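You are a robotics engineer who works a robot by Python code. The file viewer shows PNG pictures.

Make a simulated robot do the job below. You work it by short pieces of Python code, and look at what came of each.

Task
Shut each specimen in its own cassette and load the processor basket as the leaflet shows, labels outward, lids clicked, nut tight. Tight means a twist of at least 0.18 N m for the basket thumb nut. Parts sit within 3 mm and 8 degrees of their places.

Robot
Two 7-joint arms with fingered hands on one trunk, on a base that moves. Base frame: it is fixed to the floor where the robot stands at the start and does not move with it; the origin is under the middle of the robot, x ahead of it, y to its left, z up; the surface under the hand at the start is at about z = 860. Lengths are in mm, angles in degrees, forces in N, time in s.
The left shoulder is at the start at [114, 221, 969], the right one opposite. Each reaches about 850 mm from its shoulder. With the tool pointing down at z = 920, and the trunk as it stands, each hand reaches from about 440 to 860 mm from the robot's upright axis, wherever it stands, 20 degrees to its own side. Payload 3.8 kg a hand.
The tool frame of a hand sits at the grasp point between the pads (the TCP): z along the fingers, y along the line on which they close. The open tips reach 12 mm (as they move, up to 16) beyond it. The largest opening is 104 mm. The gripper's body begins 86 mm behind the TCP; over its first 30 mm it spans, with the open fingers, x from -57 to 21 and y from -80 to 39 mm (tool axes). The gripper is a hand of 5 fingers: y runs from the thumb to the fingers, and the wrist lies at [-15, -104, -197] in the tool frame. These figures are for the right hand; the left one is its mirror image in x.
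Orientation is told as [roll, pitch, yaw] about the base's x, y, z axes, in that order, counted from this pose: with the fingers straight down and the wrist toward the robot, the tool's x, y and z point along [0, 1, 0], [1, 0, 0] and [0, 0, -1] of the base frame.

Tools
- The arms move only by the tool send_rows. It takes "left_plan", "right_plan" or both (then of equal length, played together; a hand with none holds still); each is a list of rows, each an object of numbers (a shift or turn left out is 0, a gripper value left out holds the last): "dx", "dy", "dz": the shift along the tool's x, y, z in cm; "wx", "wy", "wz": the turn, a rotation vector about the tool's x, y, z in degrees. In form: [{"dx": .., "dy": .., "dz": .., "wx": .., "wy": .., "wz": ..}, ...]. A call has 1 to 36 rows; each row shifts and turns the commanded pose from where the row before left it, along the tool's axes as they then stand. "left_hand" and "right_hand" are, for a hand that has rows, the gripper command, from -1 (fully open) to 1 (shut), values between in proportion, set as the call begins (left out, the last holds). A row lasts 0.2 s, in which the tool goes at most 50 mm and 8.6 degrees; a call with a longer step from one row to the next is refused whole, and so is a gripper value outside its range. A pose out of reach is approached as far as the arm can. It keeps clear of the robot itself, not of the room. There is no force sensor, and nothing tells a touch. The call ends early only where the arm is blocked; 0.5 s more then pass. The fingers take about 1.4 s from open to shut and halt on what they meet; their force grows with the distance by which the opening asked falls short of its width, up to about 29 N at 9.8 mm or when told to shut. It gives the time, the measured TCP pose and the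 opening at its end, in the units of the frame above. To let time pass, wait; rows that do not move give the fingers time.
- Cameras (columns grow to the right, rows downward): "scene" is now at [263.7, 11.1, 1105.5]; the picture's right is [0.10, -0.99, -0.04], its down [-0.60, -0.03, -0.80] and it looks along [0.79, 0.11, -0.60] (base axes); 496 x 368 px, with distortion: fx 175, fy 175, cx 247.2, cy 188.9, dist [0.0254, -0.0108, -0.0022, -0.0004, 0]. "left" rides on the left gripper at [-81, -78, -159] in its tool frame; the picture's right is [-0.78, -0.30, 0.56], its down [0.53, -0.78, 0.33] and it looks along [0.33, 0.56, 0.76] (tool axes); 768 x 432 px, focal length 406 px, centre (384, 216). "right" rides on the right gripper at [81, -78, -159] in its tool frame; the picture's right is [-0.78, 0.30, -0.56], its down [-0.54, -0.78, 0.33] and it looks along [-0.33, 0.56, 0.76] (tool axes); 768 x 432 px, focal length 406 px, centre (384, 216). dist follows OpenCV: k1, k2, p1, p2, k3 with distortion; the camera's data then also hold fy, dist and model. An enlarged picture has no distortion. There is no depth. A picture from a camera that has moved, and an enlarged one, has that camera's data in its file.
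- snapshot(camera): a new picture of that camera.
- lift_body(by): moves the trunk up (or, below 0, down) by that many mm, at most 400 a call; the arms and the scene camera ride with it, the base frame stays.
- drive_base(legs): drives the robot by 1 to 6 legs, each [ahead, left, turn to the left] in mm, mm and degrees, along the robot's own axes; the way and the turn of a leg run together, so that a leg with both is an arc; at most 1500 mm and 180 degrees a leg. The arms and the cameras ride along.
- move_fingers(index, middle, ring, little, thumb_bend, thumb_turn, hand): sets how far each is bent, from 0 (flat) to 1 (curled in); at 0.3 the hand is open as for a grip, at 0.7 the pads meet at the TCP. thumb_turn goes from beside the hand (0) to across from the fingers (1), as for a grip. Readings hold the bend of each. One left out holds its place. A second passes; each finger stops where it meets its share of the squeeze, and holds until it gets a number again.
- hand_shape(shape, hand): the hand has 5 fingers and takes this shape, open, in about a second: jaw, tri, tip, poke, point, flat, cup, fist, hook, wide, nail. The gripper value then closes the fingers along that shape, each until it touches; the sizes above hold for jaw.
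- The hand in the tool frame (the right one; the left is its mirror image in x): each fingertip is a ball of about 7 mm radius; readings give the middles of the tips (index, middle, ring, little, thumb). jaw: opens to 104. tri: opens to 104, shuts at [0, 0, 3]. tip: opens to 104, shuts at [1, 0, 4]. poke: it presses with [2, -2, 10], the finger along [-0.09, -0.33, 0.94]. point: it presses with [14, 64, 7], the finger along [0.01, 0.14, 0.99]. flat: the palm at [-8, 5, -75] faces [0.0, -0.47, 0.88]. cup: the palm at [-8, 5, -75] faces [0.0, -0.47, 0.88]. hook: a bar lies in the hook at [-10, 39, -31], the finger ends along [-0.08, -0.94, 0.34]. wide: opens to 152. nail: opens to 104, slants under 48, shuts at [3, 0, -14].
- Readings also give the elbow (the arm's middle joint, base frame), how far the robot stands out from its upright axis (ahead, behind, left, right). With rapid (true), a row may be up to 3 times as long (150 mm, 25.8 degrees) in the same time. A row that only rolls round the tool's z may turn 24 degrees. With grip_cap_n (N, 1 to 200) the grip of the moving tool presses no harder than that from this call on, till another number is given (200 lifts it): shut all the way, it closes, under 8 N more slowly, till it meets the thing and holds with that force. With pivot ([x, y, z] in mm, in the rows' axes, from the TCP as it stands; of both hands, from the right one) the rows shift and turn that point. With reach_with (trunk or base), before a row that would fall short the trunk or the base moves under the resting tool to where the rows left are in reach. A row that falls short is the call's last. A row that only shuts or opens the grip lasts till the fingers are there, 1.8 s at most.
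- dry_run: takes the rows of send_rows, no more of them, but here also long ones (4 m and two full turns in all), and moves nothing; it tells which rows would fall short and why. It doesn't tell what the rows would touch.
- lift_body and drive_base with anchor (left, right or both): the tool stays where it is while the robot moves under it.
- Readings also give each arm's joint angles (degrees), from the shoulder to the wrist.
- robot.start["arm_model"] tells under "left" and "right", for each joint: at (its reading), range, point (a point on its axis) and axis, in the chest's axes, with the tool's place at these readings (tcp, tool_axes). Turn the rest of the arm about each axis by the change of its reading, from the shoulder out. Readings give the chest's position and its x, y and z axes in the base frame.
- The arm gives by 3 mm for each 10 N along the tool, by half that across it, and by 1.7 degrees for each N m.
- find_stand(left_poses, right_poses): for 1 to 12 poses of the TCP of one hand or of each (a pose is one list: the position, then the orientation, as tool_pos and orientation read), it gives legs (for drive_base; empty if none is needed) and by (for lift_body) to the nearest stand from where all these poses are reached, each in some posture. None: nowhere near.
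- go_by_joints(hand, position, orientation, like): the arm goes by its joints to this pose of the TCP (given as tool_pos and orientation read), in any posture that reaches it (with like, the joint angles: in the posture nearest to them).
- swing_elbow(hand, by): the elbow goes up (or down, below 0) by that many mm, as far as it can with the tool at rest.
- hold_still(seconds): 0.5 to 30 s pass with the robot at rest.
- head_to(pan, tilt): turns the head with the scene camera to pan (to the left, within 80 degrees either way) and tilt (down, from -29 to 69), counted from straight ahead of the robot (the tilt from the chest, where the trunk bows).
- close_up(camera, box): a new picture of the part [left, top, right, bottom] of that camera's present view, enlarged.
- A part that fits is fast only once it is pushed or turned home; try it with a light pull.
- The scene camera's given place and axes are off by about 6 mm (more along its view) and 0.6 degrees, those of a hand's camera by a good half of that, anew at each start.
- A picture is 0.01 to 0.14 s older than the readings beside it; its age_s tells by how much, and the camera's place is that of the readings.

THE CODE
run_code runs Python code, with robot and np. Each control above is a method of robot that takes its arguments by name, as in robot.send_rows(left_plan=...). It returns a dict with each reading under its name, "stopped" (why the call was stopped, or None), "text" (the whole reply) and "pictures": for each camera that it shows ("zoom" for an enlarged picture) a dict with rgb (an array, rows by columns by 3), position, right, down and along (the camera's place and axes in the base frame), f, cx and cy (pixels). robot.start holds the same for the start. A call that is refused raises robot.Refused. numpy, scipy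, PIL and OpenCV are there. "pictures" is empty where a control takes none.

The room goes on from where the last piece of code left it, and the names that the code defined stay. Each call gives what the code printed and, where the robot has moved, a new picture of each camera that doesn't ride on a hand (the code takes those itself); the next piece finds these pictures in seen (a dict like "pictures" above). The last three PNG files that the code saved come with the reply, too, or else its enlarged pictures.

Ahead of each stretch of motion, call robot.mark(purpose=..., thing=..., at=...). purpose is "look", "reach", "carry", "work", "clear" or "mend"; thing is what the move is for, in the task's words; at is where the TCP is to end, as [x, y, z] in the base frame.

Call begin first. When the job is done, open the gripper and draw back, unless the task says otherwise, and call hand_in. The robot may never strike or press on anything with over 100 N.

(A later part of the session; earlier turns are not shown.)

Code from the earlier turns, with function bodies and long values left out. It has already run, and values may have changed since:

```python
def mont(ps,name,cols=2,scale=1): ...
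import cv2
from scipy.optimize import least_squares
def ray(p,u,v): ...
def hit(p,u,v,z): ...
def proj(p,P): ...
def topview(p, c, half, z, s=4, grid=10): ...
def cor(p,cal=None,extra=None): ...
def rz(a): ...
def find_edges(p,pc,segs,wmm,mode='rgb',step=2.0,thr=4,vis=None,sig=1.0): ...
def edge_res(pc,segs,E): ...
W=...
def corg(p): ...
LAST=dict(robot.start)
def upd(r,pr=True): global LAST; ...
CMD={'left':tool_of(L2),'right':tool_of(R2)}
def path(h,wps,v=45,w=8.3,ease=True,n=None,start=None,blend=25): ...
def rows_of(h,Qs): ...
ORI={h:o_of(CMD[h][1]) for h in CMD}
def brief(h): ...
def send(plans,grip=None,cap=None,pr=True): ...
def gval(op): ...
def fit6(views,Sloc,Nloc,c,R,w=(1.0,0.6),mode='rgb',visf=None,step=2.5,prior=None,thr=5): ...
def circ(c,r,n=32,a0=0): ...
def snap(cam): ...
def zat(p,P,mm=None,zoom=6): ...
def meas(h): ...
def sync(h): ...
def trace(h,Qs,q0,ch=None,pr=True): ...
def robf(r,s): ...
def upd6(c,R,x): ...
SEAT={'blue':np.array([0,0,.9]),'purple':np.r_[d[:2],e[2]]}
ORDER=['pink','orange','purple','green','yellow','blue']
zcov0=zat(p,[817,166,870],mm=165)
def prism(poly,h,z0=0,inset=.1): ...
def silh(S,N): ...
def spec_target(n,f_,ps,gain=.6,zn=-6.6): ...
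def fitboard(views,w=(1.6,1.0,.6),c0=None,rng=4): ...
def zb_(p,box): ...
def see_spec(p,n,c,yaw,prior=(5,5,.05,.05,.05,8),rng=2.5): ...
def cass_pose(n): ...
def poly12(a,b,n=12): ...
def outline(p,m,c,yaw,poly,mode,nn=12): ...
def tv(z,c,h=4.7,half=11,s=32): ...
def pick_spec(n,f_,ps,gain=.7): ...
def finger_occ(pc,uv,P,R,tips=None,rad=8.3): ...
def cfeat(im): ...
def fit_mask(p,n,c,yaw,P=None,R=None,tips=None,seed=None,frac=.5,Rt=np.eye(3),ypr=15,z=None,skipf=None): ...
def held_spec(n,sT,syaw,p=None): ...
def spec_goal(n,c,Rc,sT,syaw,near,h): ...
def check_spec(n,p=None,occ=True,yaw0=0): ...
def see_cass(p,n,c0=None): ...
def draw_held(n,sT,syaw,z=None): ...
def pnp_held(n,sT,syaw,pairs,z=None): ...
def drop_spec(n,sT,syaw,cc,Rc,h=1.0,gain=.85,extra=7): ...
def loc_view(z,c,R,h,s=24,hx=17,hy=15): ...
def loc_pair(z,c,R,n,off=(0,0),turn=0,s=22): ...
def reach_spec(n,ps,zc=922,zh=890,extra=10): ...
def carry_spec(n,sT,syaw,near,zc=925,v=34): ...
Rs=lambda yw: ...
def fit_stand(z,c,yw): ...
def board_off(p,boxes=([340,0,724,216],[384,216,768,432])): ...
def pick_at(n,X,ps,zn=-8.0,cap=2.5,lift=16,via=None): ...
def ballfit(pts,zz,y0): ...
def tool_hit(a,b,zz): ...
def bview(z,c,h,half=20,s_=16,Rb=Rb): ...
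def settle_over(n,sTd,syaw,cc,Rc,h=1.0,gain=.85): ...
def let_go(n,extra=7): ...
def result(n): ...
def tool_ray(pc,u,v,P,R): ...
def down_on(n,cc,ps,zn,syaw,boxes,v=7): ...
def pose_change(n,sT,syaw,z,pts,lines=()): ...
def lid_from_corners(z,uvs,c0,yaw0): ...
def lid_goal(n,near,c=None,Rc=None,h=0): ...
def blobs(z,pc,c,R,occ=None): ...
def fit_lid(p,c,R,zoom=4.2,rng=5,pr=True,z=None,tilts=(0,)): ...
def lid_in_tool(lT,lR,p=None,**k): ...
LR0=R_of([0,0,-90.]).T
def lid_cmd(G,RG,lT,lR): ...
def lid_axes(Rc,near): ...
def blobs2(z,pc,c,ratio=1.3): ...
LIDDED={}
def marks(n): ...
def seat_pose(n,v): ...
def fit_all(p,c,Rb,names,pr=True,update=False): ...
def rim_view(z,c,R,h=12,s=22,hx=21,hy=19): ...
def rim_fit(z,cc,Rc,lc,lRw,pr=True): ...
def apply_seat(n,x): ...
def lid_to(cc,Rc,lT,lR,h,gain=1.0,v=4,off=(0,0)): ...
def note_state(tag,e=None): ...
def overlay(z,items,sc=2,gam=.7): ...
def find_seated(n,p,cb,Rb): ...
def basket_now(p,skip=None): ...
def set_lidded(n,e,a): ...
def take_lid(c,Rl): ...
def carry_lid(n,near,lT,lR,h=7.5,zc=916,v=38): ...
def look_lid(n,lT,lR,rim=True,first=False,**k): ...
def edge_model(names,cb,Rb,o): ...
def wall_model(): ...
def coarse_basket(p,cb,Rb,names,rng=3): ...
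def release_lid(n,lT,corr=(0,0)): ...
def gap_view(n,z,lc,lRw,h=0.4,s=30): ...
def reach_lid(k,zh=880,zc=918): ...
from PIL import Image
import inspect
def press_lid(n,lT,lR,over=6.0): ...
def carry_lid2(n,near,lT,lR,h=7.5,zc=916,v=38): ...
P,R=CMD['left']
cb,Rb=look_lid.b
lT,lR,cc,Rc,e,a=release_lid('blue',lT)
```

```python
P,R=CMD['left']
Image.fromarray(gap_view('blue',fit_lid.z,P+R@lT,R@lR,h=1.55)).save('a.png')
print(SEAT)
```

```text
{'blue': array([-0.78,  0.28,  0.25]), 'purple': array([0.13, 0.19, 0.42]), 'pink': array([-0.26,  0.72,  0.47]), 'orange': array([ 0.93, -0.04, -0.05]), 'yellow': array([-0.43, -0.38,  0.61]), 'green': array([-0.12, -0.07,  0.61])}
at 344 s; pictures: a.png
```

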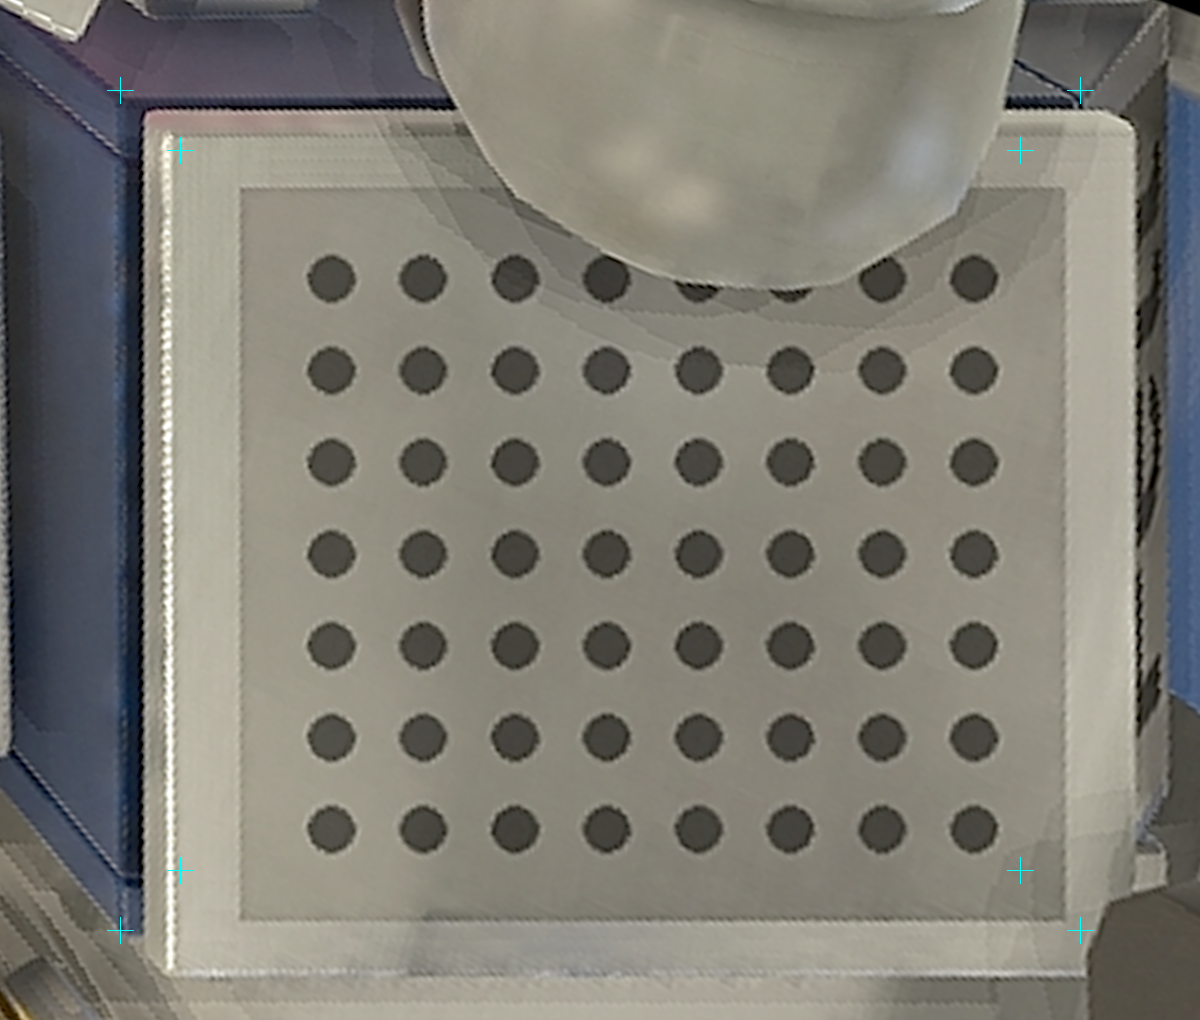

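```python
apply_seat('blue',np.array([0.1,1.1,-0.9]))
Pa,Pb=press_lid('blue',lT,lR,over=9.0)
lT,lR,cc,Rc,e,a=look_lid('blue',np.array([-2.5,-.5,-8.5]),LR0,rim=False)
P,R=CMD['left']
Image.fromarray(gap_view('blue',fit_lid.z,P+R@lT,R@lR)).save('g.png')
```

```text
!! off by 4.063933302282504
t=345.5 left pos [504.0, 88.3, 872.3] ori [0.0, -0.3, -157.2] open 7.8 tips [-3.7, 8.6, -16.0] [-3.3, -9.3, -17.2] q [80.8, 19.1, -99.1, 75.1, 120.1, -64.8, -83.0]
lid in tool [ -3.9   -3.63 -10.43] tilt/turn [ 1.15 -0.34 -3.47]
basket [-3.75 -4.19 -3.27] [ 0.32 -0.28 -9.97] sd [0.1  0.1  0.04 0.04 0.03 0.1 ] rms 0.003 {'pink': (35, [1.63, -0.39, -0.09]), 'orange': (0, [-0.0, 0.0, 0.0]), 'purple': (40, [2.58, -0.9, -0.08]), 'green': (30, [1.29, 0.26, -0.08]), 'yellow': (35, [1.68, 1.16, -0.08])}
LID IN CASSETTE [-2.71  6.92  0.69] angles [ 0.75 -0.48  0.1 ]
at 346 s; pictures: scene, g.png
```

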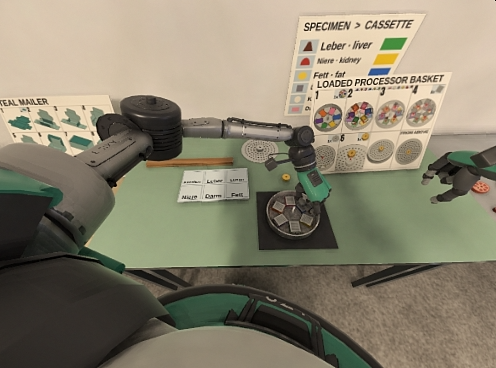

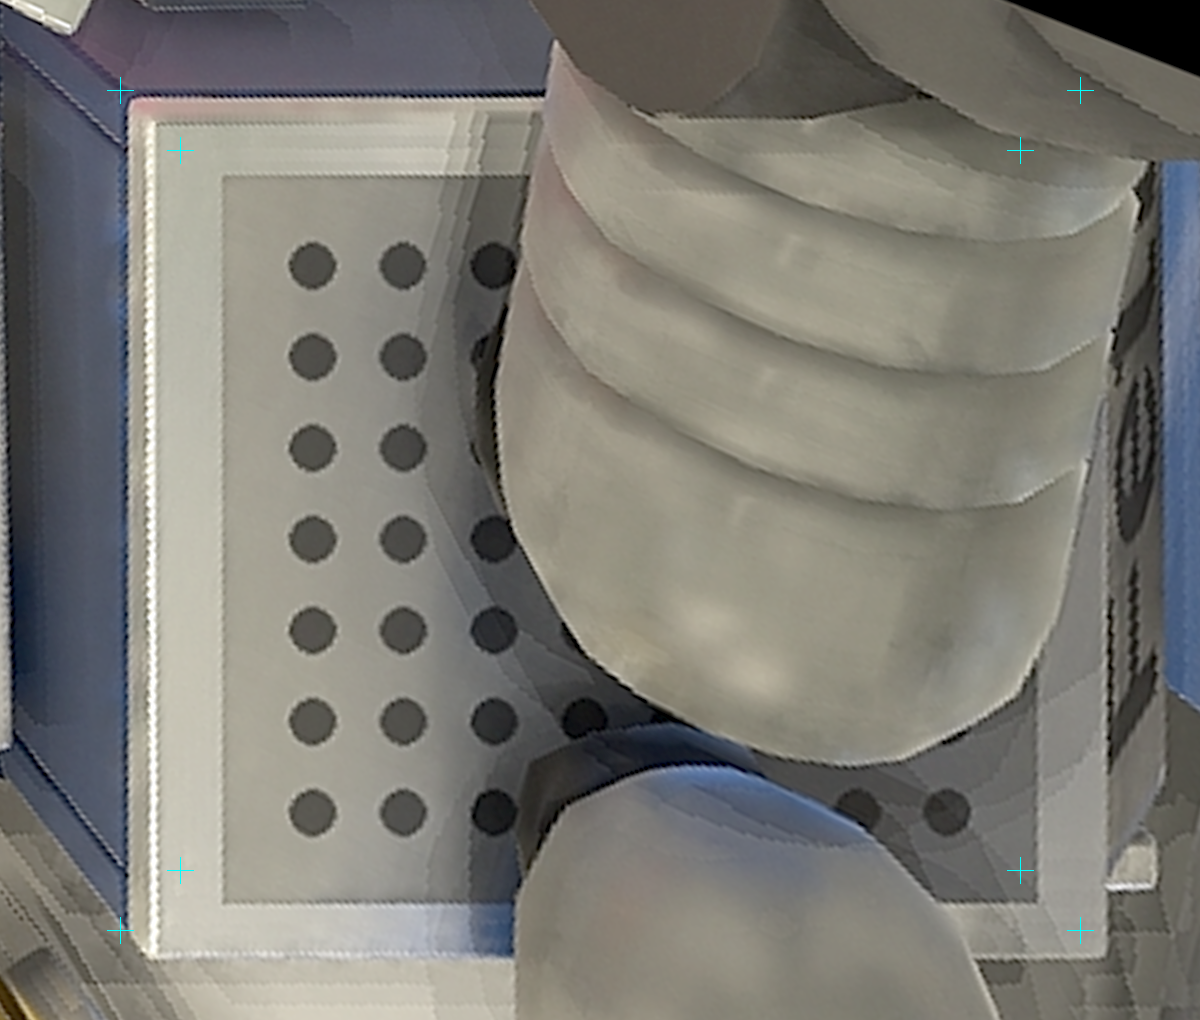

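```python
LIDDED['blue']=(np.array([-4.5,0,13.9]),np.eye(3))
P,R=CMD['left'];o=ORI['left'].copy()
tgt=np.array([530,100,938.])
robot.mark(purpose='clear',thing='lid of the blue cassette',at=[530,100,938])
Q=[np.r_[P+[0,0,16],o]]
Q+=path('left',[([P[0]+2,P[1]+1,915],o[2]+3),(tgt,-142)],start=(Q[0][:3],o),v=30,blend=14)
r=robot.dry_run(left_plan=rows_of('left',Q));print(r['text'].split('\n')[0])
send({'left':Q})
pA,P,R=meas('left')
Image.fromarray(np.asarray(pA['rgb'])).save('h.png')
cb,Rb=basket_now(pA)
for n in ORDER:
    try: find_seated(n,pA,cb,Rb)
    except Exception as ex: print(n,ex)
Image.fromarray(np.asarray(zcov0['rgb']).astype(np.uint8)).save('a.png')
```

```text
every row is in reach
t=346.9 left pos [530.5, 102.6, 937.0] ori [0.1, 0.0, -141.9] open 11.0 tips [-4.4, 13.6, -14.5] [-3.4, -13.0, -14.8] q [88.0, 28.9, -98.1, 86.6, 119.6, -59.5, -65.8]
basket [-0.38 -3.31  1.4 ] [  0.13   0.04 -10.38] sd [0.08 0.08 0.03 0.02 0.02 0.08] rms 0.002 {'pink': (56, [0.0, 0.02, 0.01]), 'orange': (56, [0.0, 0.01, 0.01]), 'purple': (56, [0.01, 0.0, 0.0]), 'green': (56, [-0.01, -0.01, 0.0]), 'yellow': (56, [-0.02, 0.01, 0.01]), 'blue': (56, [0.03, -0.04, 0.03])}
pink lid seated [-0.   -0.01  0.39] [-0.03  0.    0.  ]
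orange lid seated [-0.01  0.    0.41] [-0.03  0.04  0.01]
purple lid seated [0.  0.  0.4] [0.02 0.02 0.01]
green lid seated [-0.01 -0.01  0.43] [0.01 0.02 0.01]
yellow lid seated [0.01 0.   0.38] [ 0.   -0.01  0.01]
blue lid seated [ 0.05 -0.06  0.39] [-0.   -0.01  0.03]
at 347 s; pictures: scene, h.png, a.png
```

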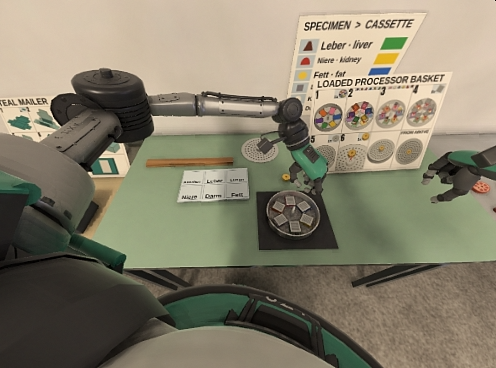

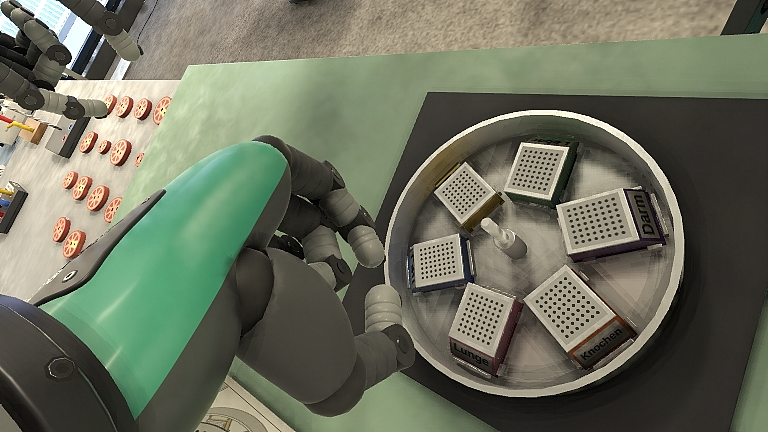

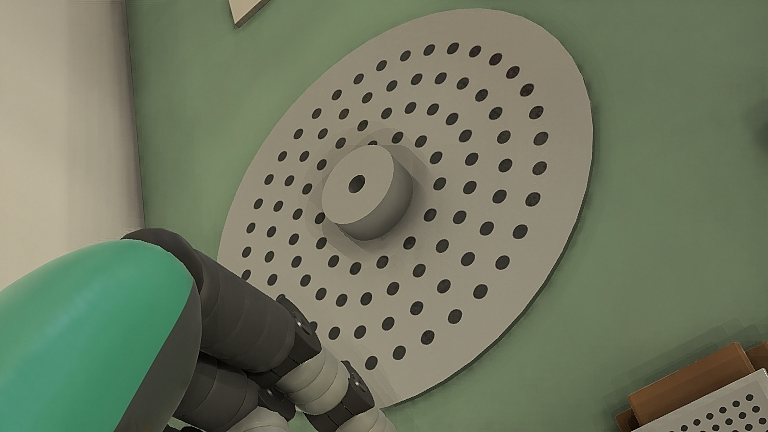

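```python
e_,a_=find_seated('blue',pA,cb,Rb);set_lidded('blue',e_,a_)
cbA,RbA=cb.copy(),Rb.copy()
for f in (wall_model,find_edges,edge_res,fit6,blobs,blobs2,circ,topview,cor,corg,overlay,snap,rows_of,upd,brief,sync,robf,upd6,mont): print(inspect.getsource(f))
zs=zat(pA,cb+Rb@[0,0,34],zoom=6)
pc=corg(zs)
Image.fromarray(overlay(zs,[(circ(cb+Rb@[0,0,48],2.3),(0,255,255)),(circ(cb+Rb@[0,0,22],6),(255,0,0))],2)).save('g.png')
```

```text
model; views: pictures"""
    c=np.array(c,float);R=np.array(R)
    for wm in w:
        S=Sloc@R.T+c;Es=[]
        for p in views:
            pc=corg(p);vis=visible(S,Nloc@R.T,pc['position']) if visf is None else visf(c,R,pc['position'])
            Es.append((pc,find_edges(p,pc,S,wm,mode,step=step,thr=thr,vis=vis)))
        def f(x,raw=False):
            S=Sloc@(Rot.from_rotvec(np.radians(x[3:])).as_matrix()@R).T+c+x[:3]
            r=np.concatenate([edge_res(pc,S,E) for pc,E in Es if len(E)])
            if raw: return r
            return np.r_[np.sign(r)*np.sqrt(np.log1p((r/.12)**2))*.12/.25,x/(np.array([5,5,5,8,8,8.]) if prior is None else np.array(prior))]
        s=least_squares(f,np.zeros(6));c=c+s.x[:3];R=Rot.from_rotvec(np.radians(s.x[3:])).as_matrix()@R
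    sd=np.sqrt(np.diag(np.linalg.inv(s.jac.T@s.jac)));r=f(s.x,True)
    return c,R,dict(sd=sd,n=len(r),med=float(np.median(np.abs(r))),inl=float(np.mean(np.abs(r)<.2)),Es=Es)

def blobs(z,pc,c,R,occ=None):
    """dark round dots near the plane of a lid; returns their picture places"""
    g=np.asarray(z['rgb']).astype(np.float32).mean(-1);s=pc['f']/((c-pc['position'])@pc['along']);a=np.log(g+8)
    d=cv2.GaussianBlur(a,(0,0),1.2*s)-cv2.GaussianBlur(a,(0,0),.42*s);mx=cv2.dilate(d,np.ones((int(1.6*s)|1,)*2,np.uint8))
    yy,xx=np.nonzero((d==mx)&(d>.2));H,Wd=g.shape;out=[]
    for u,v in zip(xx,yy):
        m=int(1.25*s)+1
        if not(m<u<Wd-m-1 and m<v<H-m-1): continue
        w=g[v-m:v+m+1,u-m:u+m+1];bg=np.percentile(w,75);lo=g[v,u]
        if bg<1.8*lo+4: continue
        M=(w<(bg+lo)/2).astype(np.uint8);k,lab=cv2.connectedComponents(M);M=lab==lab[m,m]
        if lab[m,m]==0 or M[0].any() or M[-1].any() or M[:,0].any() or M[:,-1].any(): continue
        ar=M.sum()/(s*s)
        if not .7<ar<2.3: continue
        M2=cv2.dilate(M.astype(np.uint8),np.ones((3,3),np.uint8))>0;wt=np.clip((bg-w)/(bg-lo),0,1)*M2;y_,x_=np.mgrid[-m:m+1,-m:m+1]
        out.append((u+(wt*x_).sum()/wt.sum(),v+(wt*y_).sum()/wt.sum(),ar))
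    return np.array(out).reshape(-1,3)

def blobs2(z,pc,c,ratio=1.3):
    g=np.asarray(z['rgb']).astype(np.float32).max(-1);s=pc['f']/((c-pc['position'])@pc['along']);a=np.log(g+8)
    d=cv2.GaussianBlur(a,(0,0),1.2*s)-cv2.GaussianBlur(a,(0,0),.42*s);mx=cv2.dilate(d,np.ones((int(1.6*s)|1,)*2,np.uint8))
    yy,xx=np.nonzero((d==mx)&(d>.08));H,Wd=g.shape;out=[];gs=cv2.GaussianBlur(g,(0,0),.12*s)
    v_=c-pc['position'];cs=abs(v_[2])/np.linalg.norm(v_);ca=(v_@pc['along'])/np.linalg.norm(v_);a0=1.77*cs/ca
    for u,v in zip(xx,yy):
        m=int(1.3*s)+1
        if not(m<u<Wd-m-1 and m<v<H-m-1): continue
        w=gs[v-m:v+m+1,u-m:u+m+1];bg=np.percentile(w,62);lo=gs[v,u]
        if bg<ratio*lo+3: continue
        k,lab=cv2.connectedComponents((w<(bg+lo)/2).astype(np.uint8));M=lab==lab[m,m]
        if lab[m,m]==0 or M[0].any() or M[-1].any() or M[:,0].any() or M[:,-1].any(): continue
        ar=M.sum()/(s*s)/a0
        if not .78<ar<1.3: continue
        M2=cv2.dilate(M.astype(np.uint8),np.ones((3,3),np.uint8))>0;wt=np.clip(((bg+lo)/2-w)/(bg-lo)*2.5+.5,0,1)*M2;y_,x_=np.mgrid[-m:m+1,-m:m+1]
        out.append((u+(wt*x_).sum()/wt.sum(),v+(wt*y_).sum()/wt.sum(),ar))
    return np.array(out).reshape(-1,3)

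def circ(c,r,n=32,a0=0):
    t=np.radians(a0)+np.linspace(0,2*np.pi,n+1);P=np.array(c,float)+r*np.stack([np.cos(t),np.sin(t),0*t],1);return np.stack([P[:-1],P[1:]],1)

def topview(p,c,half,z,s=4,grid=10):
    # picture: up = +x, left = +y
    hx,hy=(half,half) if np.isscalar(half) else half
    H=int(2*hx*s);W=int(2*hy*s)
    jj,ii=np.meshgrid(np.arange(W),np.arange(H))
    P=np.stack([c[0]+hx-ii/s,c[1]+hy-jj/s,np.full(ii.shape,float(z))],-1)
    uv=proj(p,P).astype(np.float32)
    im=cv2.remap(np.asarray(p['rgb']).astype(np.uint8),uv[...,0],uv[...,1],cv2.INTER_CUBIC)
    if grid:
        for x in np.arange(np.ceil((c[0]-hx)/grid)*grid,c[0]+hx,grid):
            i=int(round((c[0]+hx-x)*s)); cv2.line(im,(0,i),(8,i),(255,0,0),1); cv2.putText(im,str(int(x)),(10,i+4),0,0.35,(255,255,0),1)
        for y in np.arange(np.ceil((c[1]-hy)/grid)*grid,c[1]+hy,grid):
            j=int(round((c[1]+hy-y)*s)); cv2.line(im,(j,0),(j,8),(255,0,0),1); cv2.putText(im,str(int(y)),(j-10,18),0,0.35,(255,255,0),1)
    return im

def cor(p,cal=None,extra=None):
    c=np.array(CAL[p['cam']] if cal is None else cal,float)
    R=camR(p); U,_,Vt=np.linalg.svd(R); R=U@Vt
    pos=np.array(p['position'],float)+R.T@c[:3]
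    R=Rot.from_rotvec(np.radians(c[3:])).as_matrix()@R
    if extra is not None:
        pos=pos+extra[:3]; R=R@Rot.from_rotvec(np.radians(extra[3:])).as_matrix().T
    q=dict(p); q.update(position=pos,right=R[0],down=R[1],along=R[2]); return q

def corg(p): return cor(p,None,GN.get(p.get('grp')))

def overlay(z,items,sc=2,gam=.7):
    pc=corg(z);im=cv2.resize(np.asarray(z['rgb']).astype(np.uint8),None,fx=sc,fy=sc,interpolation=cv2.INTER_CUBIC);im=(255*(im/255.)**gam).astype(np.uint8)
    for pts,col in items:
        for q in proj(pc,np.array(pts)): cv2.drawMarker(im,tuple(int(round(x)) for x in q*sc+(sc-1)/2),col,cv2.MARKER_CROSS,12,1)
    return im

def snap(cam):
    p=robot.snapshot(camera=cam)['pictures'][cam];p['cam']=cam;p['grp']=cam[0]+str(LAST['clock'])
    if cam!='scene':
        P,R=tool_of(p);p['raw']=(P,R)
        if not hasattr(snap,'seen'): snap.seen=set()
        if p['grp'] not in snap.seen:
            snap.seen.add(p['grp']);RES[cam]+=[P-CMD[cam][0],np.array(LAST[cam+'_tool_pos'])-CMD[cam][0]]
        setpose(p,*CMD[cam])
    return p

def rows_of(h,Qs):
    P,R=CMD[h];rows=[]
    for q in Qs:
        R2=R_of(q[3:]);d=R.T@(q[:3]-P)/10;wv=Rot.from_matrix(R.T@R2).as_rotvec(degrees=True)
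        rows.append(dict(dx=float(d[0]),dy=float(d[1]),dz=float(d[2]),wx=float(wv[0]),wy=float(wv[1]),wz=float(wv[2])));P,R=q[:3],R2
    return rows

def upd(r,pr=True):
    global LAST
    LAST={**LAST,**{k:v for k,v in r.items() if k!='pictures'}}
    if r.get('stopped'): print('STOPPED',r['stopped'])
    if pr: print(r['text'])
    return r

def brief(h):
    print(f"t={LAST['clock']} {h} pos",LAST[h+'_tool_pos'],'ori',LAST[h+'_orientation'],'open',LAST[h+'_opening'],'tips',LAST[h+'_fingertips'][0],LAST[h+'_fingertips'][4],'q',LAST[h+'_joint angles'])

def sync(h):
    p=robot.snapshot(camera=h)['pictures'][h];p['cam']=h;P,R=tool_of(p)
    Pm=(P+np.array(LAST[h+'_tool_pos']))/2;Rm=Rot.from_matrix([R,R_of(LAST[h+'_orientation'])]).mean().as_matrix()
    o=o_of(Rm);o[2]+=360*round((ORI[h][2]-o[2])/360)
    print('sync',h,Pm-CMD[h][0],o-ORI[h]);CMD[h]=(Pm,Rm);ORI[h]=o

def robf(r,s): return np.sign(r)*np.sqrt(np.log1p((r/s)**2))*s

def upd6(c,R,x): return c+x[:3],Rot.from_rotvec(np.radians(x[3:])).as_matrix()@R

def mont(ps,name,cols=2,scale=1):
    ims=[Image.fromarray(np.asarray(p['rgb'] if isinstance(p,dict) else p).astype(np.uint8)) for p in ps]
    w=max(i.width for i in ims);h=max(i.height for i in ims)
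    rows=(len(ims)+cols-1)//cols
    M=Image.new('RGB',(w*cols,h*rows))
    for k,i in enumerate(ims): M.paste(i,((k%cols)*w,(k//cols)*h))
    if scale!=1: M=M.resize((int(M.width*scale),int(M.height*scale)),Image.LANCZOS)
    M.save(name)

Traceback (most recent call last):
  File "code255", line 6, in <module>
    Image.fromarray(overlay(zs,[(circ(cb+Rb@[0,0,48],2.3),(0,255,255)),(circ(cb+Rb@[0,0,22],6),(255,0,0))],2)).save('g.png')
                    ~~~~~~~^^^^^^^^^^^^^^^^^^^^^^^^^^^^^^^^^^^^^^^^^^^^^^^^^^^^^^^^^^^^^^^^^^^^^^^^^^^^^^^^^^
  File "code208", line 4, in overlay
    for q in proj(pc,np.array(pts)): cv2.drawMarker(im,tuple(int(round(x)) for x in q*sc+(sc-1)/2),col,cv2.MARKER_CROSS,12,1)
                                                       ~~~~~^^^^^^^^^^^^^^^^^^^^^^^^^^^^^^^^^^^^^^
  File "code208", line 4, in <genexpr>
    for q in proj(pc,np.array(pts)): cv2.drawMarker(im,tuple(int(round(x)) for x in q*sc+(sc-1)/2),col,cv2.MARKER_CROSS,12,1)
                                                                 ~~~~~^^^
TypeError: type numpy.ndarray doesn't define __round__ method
at 347 s; pictures: 1423_zoom.png, 1424_zoom.png
```

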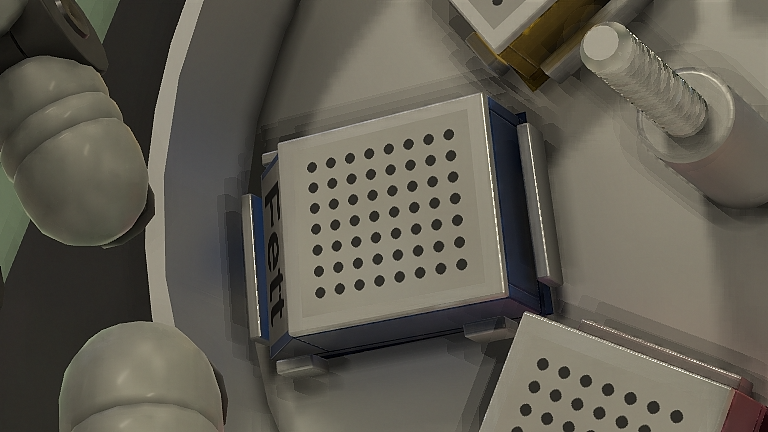

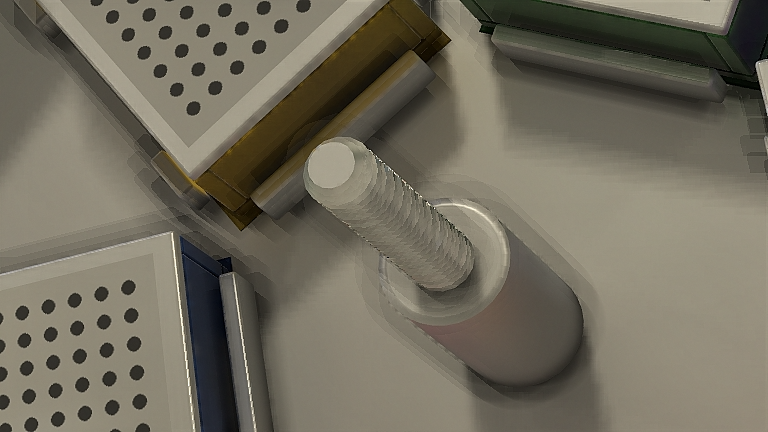

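```python
def ring(c,r,R=np.eye(3),n=32):
    t=np.linspace(0,2*np.pi,n,endpoint=False);return np.array(c,float)+(r*np.stack([np.cos(t),np.sin(t),0*t],1))@R.T
toB=lambda X:RbA.T@(X-cbA)
def hitp(pc,u,v,c,n):
    o,d=ray(pc,u,v);return o+d*((c-o)@n)/(d@n)
pc=corg(zs)
for h_ in (46,47,48,49,50): print(h_,toB(hitp(pc,331,165,cbA+RbA@[0,0,h_],RbA[:,2])))
Image.fromarray(overlay(zs,[(ring(cbA+RbA@[0,0,48],2.0,RbA,12),(0,255,255)),(ring(cbA+RbA@[0,0,22],6,RbA),(255,0,0)),(ring(cbA+RbA@[0,0,22],3,RbA,16),(255,255,0))],2)).save('g.png')
zw=zat(pA,cbA+RbA@[0,0,10],zoom=1.35)
Image.fromarray(overlay(zw,[(ring(cbA+RbA@[0,0,22],77.5,RbA,72),(0,255,255)),(ring(cbA+RbA@[0,0,-3],77.5,RbA,72),(255,0,0))],2,gam=.55)).save('h.png')
```

```text
46 [-0.42 -0.56 46.  ]
47 [-0.21 -0.05 47.  ]
48 [ 0.01  0.45 48.  ]
49 [ 0.23  0.95 49.  ]
50 [ 0.44  1.46 50.  ]
at 347 s; pictures: g.png, h.png
```

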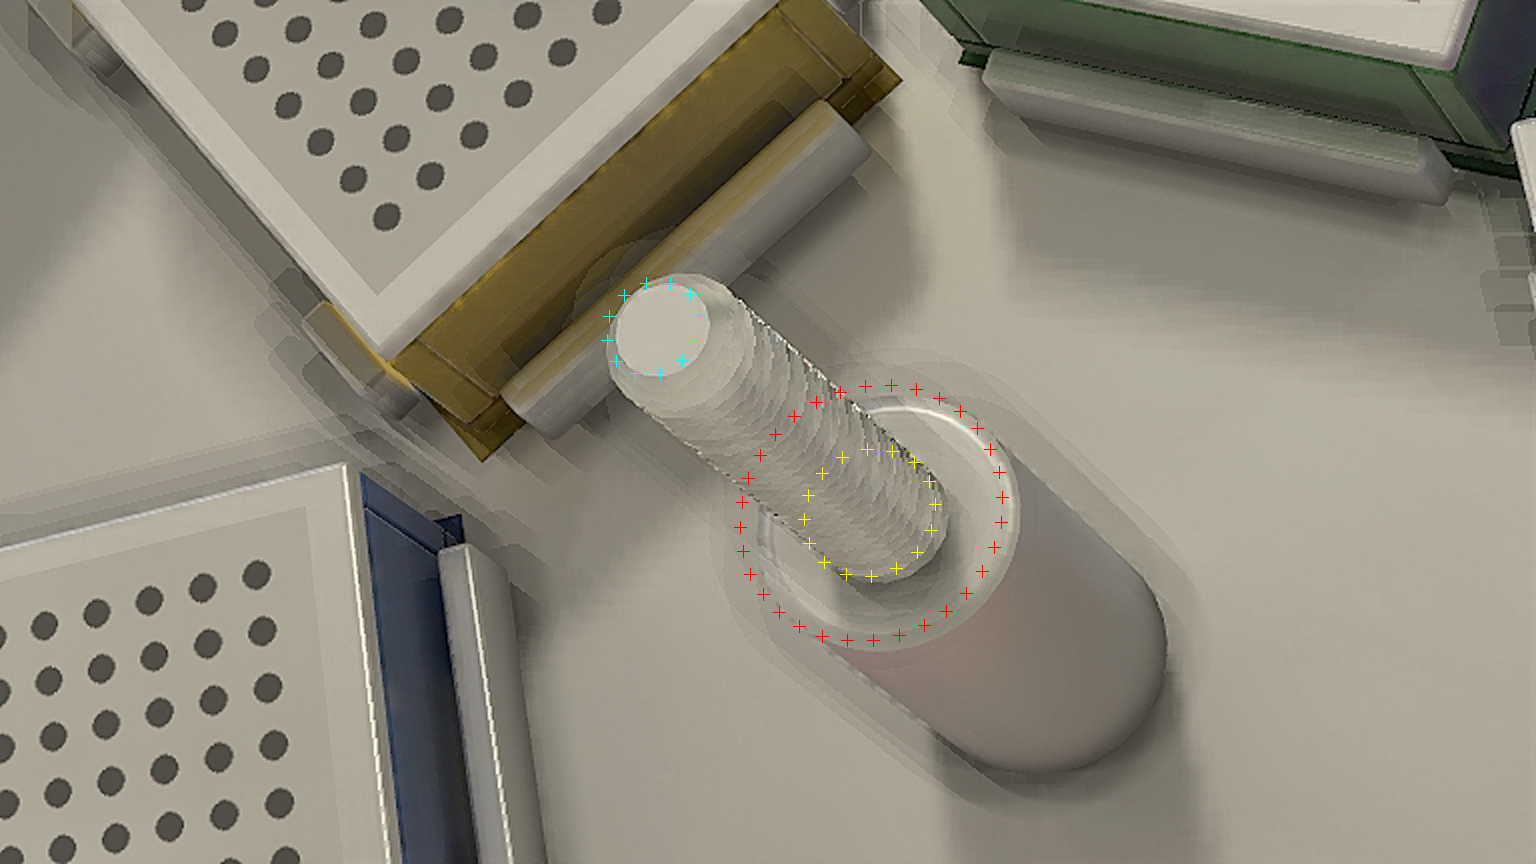

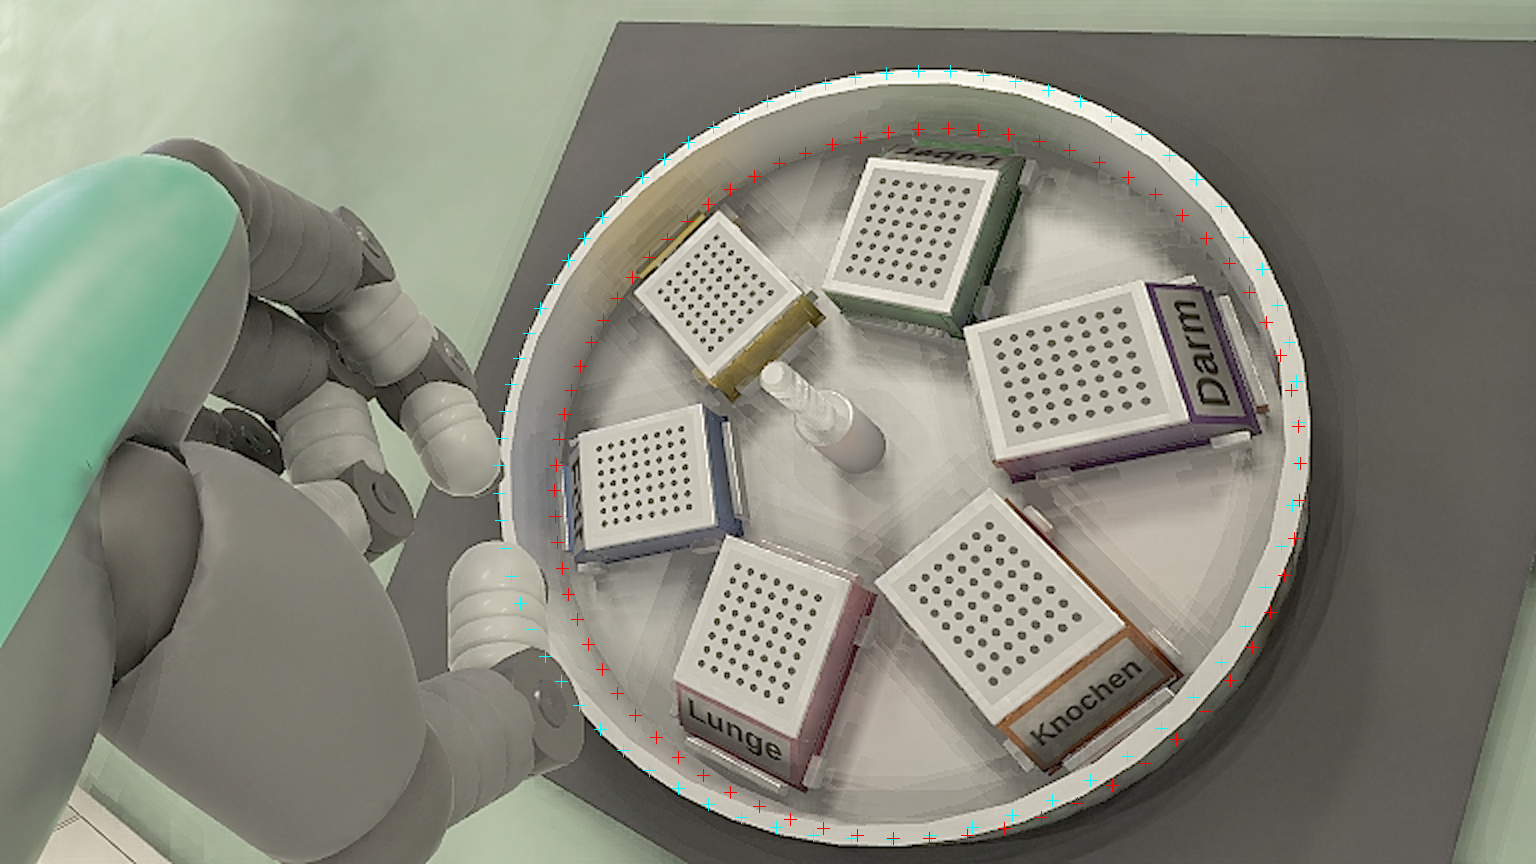

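```python
ZM=-4.5
def mat_segs(m,n=22):
    cx,cy,yw,hx,hy=m;C=np.array([[hx,hy,0],[-hx,hy,0],[-hx,-hy,0],[hx,-hy,0.]])@rz(yw).T+[cx,cy,ZM];S=[]
    for i in range(4):
        a,b=C[i],C[(i+1)%4]
        for t in range(n): S.append([a+(b-a)*t/n,a+(b-a)*(t+1)/n])
    return np.array(S)
def green_dark(p,pc,S,nrm_out):
    im=np.asarray(p['rgb']).astype(float);H,Wd=im.shape[:2];ok=[]
    for (A,B),n in zip(S,nrm_out):
        u1=proj(pc,(A+B)/2+n*7);u0=proj(pc,(A+B)/2-n*7);good=True
        for u in (u1,u0):
            if not(2<u[0]<Wd-3 and 2<u[1]<H-3) or ((A-pc['position'])@pc['along'])<30: good=False
        if good:
            a=im[int(u1[1]),int(u1[0])];b=im[int(u0[1]),int(u0[0])];good=(a[1]>a[0]+5) and (a[1]>a[2]+10) and (b.max()<.8*a[1]) and abs(b[1]-b[0])<9
        ok.append(good)
    return np.array(ok)
def seg_out(S,c):
    t=S[:,1]-S[:,0];n=np.cross(t,[0,0,1.]);n/=np.linalg.norm(n,axis=1,keepdims=True);return n*np.sign(((S[:,0]-c)*n).sum(1))[:,None]
cs=np.array([(603,220),(565,4),(368,43),(404,257)],float);cm=np.r_[cs.mean(0),865]
m=np.array([*(rz(-W['basket'][3])@(cm-W['basket'][:3]))[:2],0.3,100.8,109.0])
pc=corg(pA)
for w in (4,2,1.2):
    S=mat_segs(m)@RbA.T+cbA;vis=green_dark(pA,pc,S,seg_out(S,cbA));E=find_edges(pA,pc,S,w,'rgb',step=3,thr=6,vis=vis)
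    so=least_squares(lambda x:np.r_[robf(edge_res(pc,mat_segs(x)@RbA.T+cbA,E),.2),(x-m)/50],m);m=so.x
r=edge_res(pc,mat_segs(m)@RbA.T+cbA,E);k=E[:,0].astype(int)//22
print(m,[(int((k==i).sum()),round(float(np.std(r[k==i])),2)) for i in range(4)]);MAT=m.copy()
Image.fromarray(overlay(pA,[(mat_segs(m)[vis,0]@RbA.T+cbA,(255,0,0))],2)).save('a.png')
s=snap('scene')
z1=zb_(s,[300,128,424,176]);z2=zb_(s,[238,134,282,167])
mont([z1,z2],'g.png',2,2)
```

```text
numpy/_core/_methods.py:222: RuntimeWarning: Degrees of freedom <= 0 for slice
  ret = _var(a, axis=axis, dtype=dtype, out=out, ddof=ddof,
numpy/_core/_methods.py:180: RuntimeWarning: invalid value encountered in divide
  arrmean = um.true_divide(arrmean, div, out=arrmean,
numpy/_core/_methods.py:214: RuntimeWarning: invalid value encountered in scalar divide
  ret = ret.dtype.type(ret / rcount)
[ -4.69  -3.11   0.86  99.61 109.4 ] [(0, nan), (60, 0.05), (41, 0.52), (17, 0.41)]
at 347 s; pictures: a.png, g.png
```

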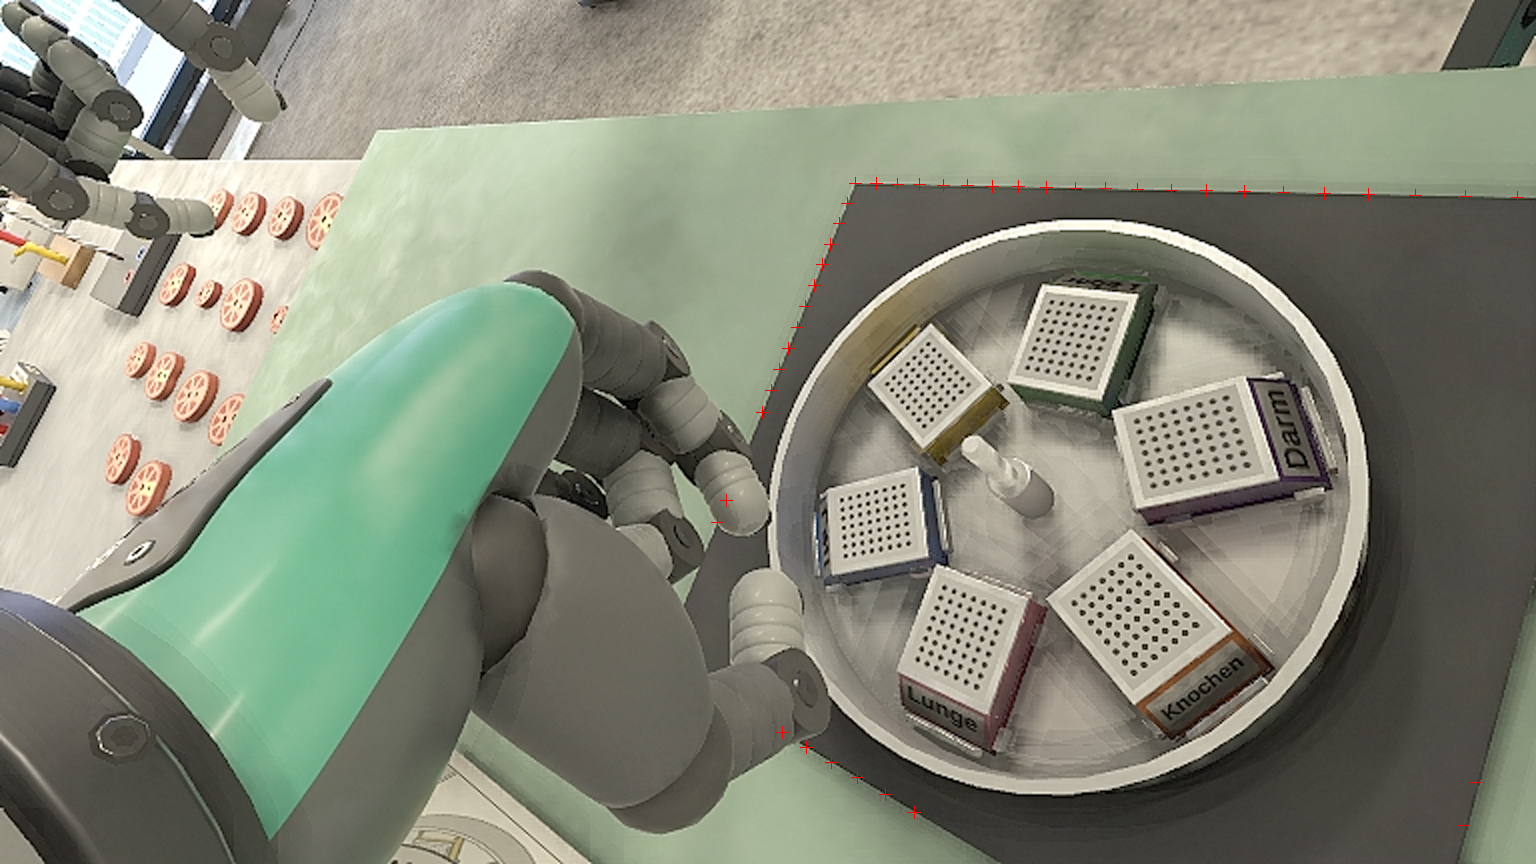

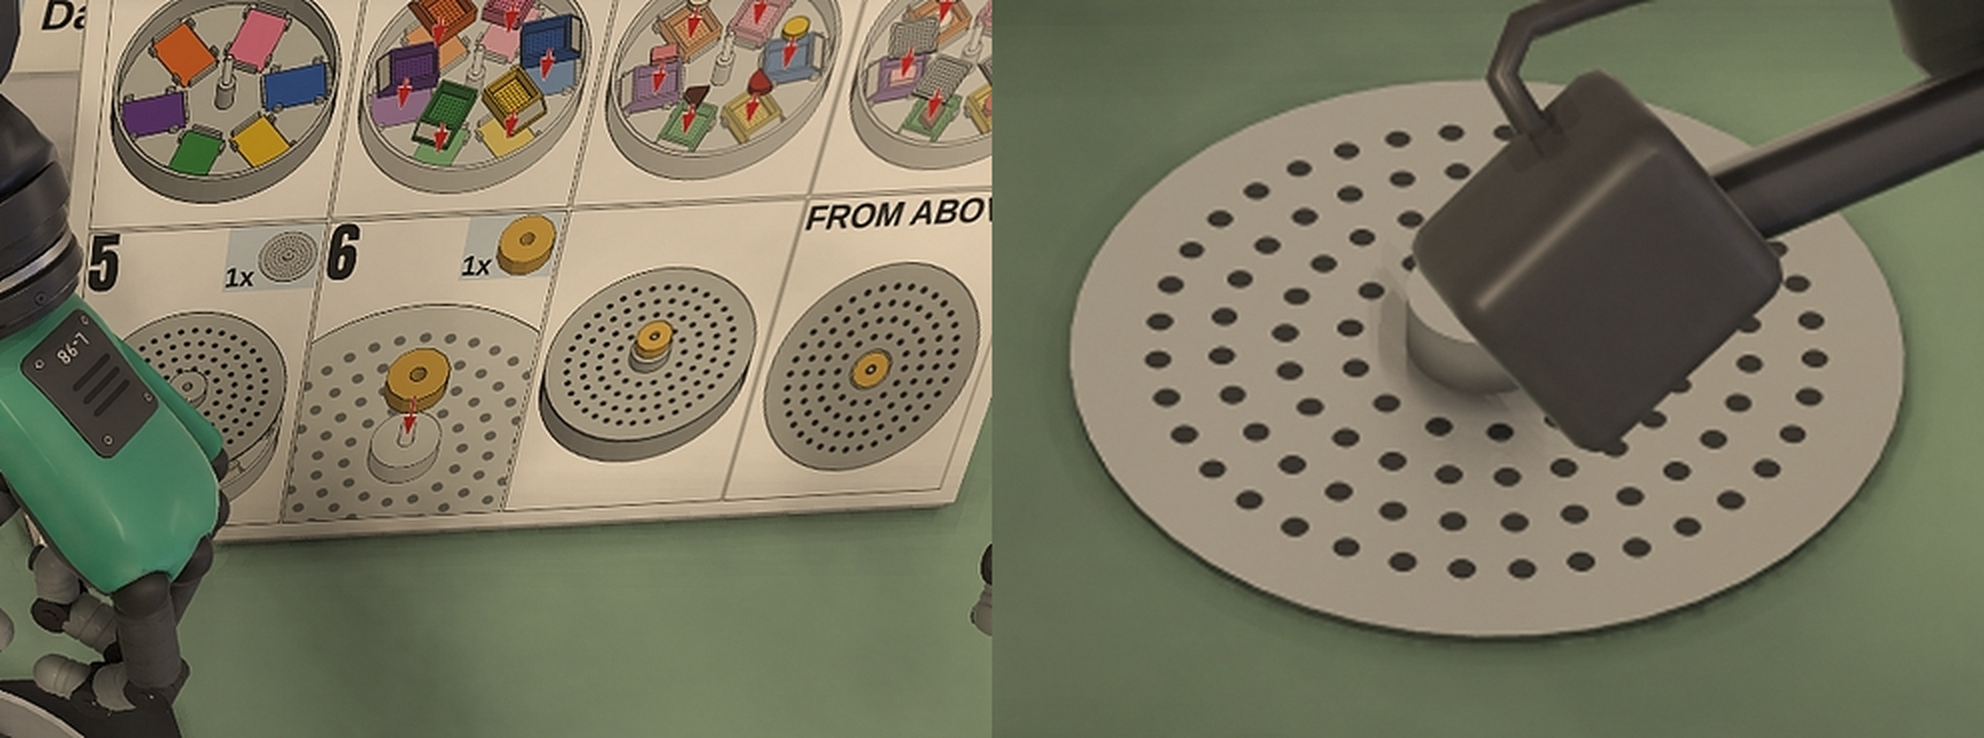

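```python
pc=corg(pA)
def line_segs(pa,pb,n=12):
    return np.array([[pa+(pb-pa)*t/n,pa+(pb-pa)*(t+1)/n] for t in range(n)])
def fit_line(uv0,uv1):
    c0=cbA+RbA@[0,0,ZM];A=hitp(pc,*uv0,c0,RbA[:,2]);B=hitp(pc,*uv1,c0,RbA[:,2]);S=line_segs(A,B)
    E=find_edges(pA,pc,S,2.5,'rgb',step=2,thr=6);X=np.array([toB(hitp(pc,u,v,c0,RbA[:,2])) for u,v in E[:,2:4]])[:,:2]
    c=X.mean(0);n=np.linalg.svd(X-c)[2][1];n*=np.sign(n@c);r=(X-c)@n
    print(len(X),'normal',np.round(np.degrees(np.arctan2(n[1],n[0])),2),'d',round(c@n,2),'mid',np.round(c,1),'sd',round(r.std(),3));return c,n
LN={}
LN['front']=fit_line((434,92),(755,98.5));LN['right']=fit_line((425,97),(380,210));LN['back']=fit_line((405,375),(485,423));LN['left']=fit_line((760,315),(735,420))
# cover holes from the earlier hand-camera picture and the scene picture
def dots_on(z,zp,rng=(2.2,6)):
    pc=corg(z);g=np.asarray(z['rgb']).astype(np.float32).mean(-1);bg=cv2.medianBlur(g.astype(np.uint8),41).astype(np.float32)
    M=(g<.62*bg).astype(np.uint8);k,lab,st,ce=cv2.connectedComponentsWithStats(M);out=[]
    for i in range(1,k):
        if st[i,4]<12: continue
        u,v=ce[i];X=hit(pc,u,v,zp);a=np.linalg.norm(np.cross(hit(pc,u+1,v,zp)-X,hit(pc,u,v+1,zp)-X))*st[i,4];d=2*np.sqrt(a/np.pi)
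        if rng[0]<d<rng[1] and st[i,4]>.6*st[i,2]*st[i,3]: out.append((*X[:2],d,u,v))
    return np.array(out)
D=dots_on(zcov0,863);print(len(D),np.median(D[:,2]))
c0=np.array([816,166.]);best=None
def cost(c):
    r=np.linalg.norm(D[:,:2]-c,axis=1);return np.exp(-((r[:,None]-r[None])/.5)**2).sum()
g_=[(cost(c0+[a,b]),a,b) for a in np.arange(-12,12,.5) for b in np.arange(-12,12,.5)];_,a,b=max(g_);c0=c0+[a,b];print(c0)
r=np.linalg.norm(D[:,:2]-c0,axis=1);th=np.degrees(np.arctan2(*(D[:,:2]-c0).T[::-1]))
o_=np.argsort(r);grp=np.split(o_,np.where(np.diff(r[o_])>3)[0]+1)
for g in grp:
    t=np.sort(th[g]);print(round(r[g].mean(),2),len(g),'step',np.round(np.median(np.diff(t)),2) if len(g)>1 else 0,np.round(t,1))
```

```text
84 normal -179.15 d 104.34 mid [-104.2  -11.9] sd 0.065
48 normal -89.1 d 112.42 mid [ -48.7 -113.2] sd 0.076
24 normal 0.93 d 94.86 mid [ 95.1 -11.5] sd 0.024
11 normal 90.93 d 107.02 mid [ 20.9 107.4] sd 0.023
89 4.782023634403649
[812.5 164.5]
25.44 12 step 25.75 [-160.5 -134.6 -110.7  -32.1   -6.5   19.2   45.5   71.1   97.   122.5  148.7  174.1]
37.31 22 step 16.38 [-169.7 -153.2 -137.  -120.8 -104.6  -88.3  -72.1  -55.8  -39.3  -22.7   -6.4   10.    26.6   43.    59.4   75.8   92.2  108.6  124.9  141.3  157.8  174.1]
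49.26 25 step 12.88 [-173.2 -160.3 -147.6 -134.7 -122.  -109.1  -96.4  -83.6  -70.7  -57.9  -45.   -32.3  -19.2   -6.3   45.3   58.1   71.    83.9   96.8  109.7  122.5  135.4
  148.3  161.2  174. ]
61.23 29 step 9.99 [-176.1 -166.1 -156.1 -146.2 -136.1 -126.3 -116.2 -106.3  -96.3  -86.4  -76.5  -66.5  -56.5  -46.3  -36.4  -26.3  -16.5   63.9   73.9   83.9   93.9  103.9
  113.9  123.9  134.   144.   154.   164.   173.9]
106.07 1 step 0 [14.5]
at 347 s; pictures: none, as the robot has not moved
```

```python
ZM=-5.3
LN['front']=fit_line((434,92),(755,98.5));LN['right']=fit_line((425,97),(380,210));LN['back']=fit_line((405,375),(485,423));LN['left']=fit_line((760,315),(735,420))
print('leaflet foot',hit(s,307,174,861),hit(s,294,141,861))
COV=np.array([812.5,164.5,863.])
robot.mark(purpose='reach',thing='perforated cover',at=[813,165,877])
r=robot.hand_shape(shape='tri',hand='left');upd(r,False);brief('left');print(LAST['left_fingertips'])
wps=[([610,152,948],-112),([812.5,164.5,930],-40),([812.5,164.5,895],-40)]
Q=path('left',wps,v=40,blend=28)
print(robot.dry_run(left_plan=rows_of('left',Q))['text'].split('\n')[0])
out,ms=trace('left',Q,LAST['left_joint angles'])
```

```text
84 normal -179.15 d 104.84 mid [-104.7  -12.3] sd 0.065
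48 normal -89.1 d 113.11 mid [ -49.  -113.9] sd 0.077
24 normal 0.93 d 95.05 mid [ 95.3 -11.9] sd 0.024
11 normal 90.93 d 107.08 mid [ 20.8 107.4] sd 0.023
leaflet foot [644.19  24.81 861.  ] [832.94   9.08 861.  ]
t=347.8 left pos [530.1, 102.3, 936.7] ori [0.1, 0.0, -142.0] open 95.3 tips [-8.5, 56.6, 2.8] [-1.2, -58.0, 2.2] q [88.0, 28.8, -98.2, 86.5, 119.6, -59.5, -65.9]
[[-8.5, 56.6, 2.8], [8.9, 52.6, 4.1], [26.1, -7.5, -56.7], [34.8, -8.9, -62.3], [-1.2, -58.0, 2.2]]
every row is in reach
left margins [49, 54, 51, 50, 50, 51, 52, 53, 55, 57, 60, 63, 62, 60, 59] end [ 70.  36. -75.  71.  54. -51.  31.]
at 348 s; pictures: scene
```

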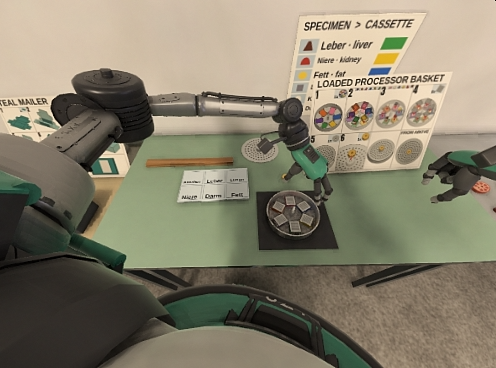

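```python
send({'left':Q},{'left':gval(48)},cap=200);print(LAST['left_fingertips'])
pC,P,R=meas('left')
Image.fromarray(np.asarray(pC['rgb'])).save('h.png')
zc1=zat(pC,COV+[0,0,5],zoom=1.6)
zk1=zat(pC,COV+[0,0,9],zoom=5)
```

```text
t=351.6 left pos [811.4, 165.0, 891.5] ori [-0.1, -0.1, -40.1] open 47.1 tips [-9.3, 30.7, 4.3] [-0.4, -31.9, 4.1] q [97.9, 32.7, -122.1, 71.5, 75.9, -31.8, 44.4]
[[-9.3, 30.7, 4.3], [8.0, 31.0, 3.6], [25.4, -6.8, -54.7], [34.8, -8.9, -62.3], [-0.4, -31.9, 4.1]]
at 352 s; pictures: scene, h.png
```

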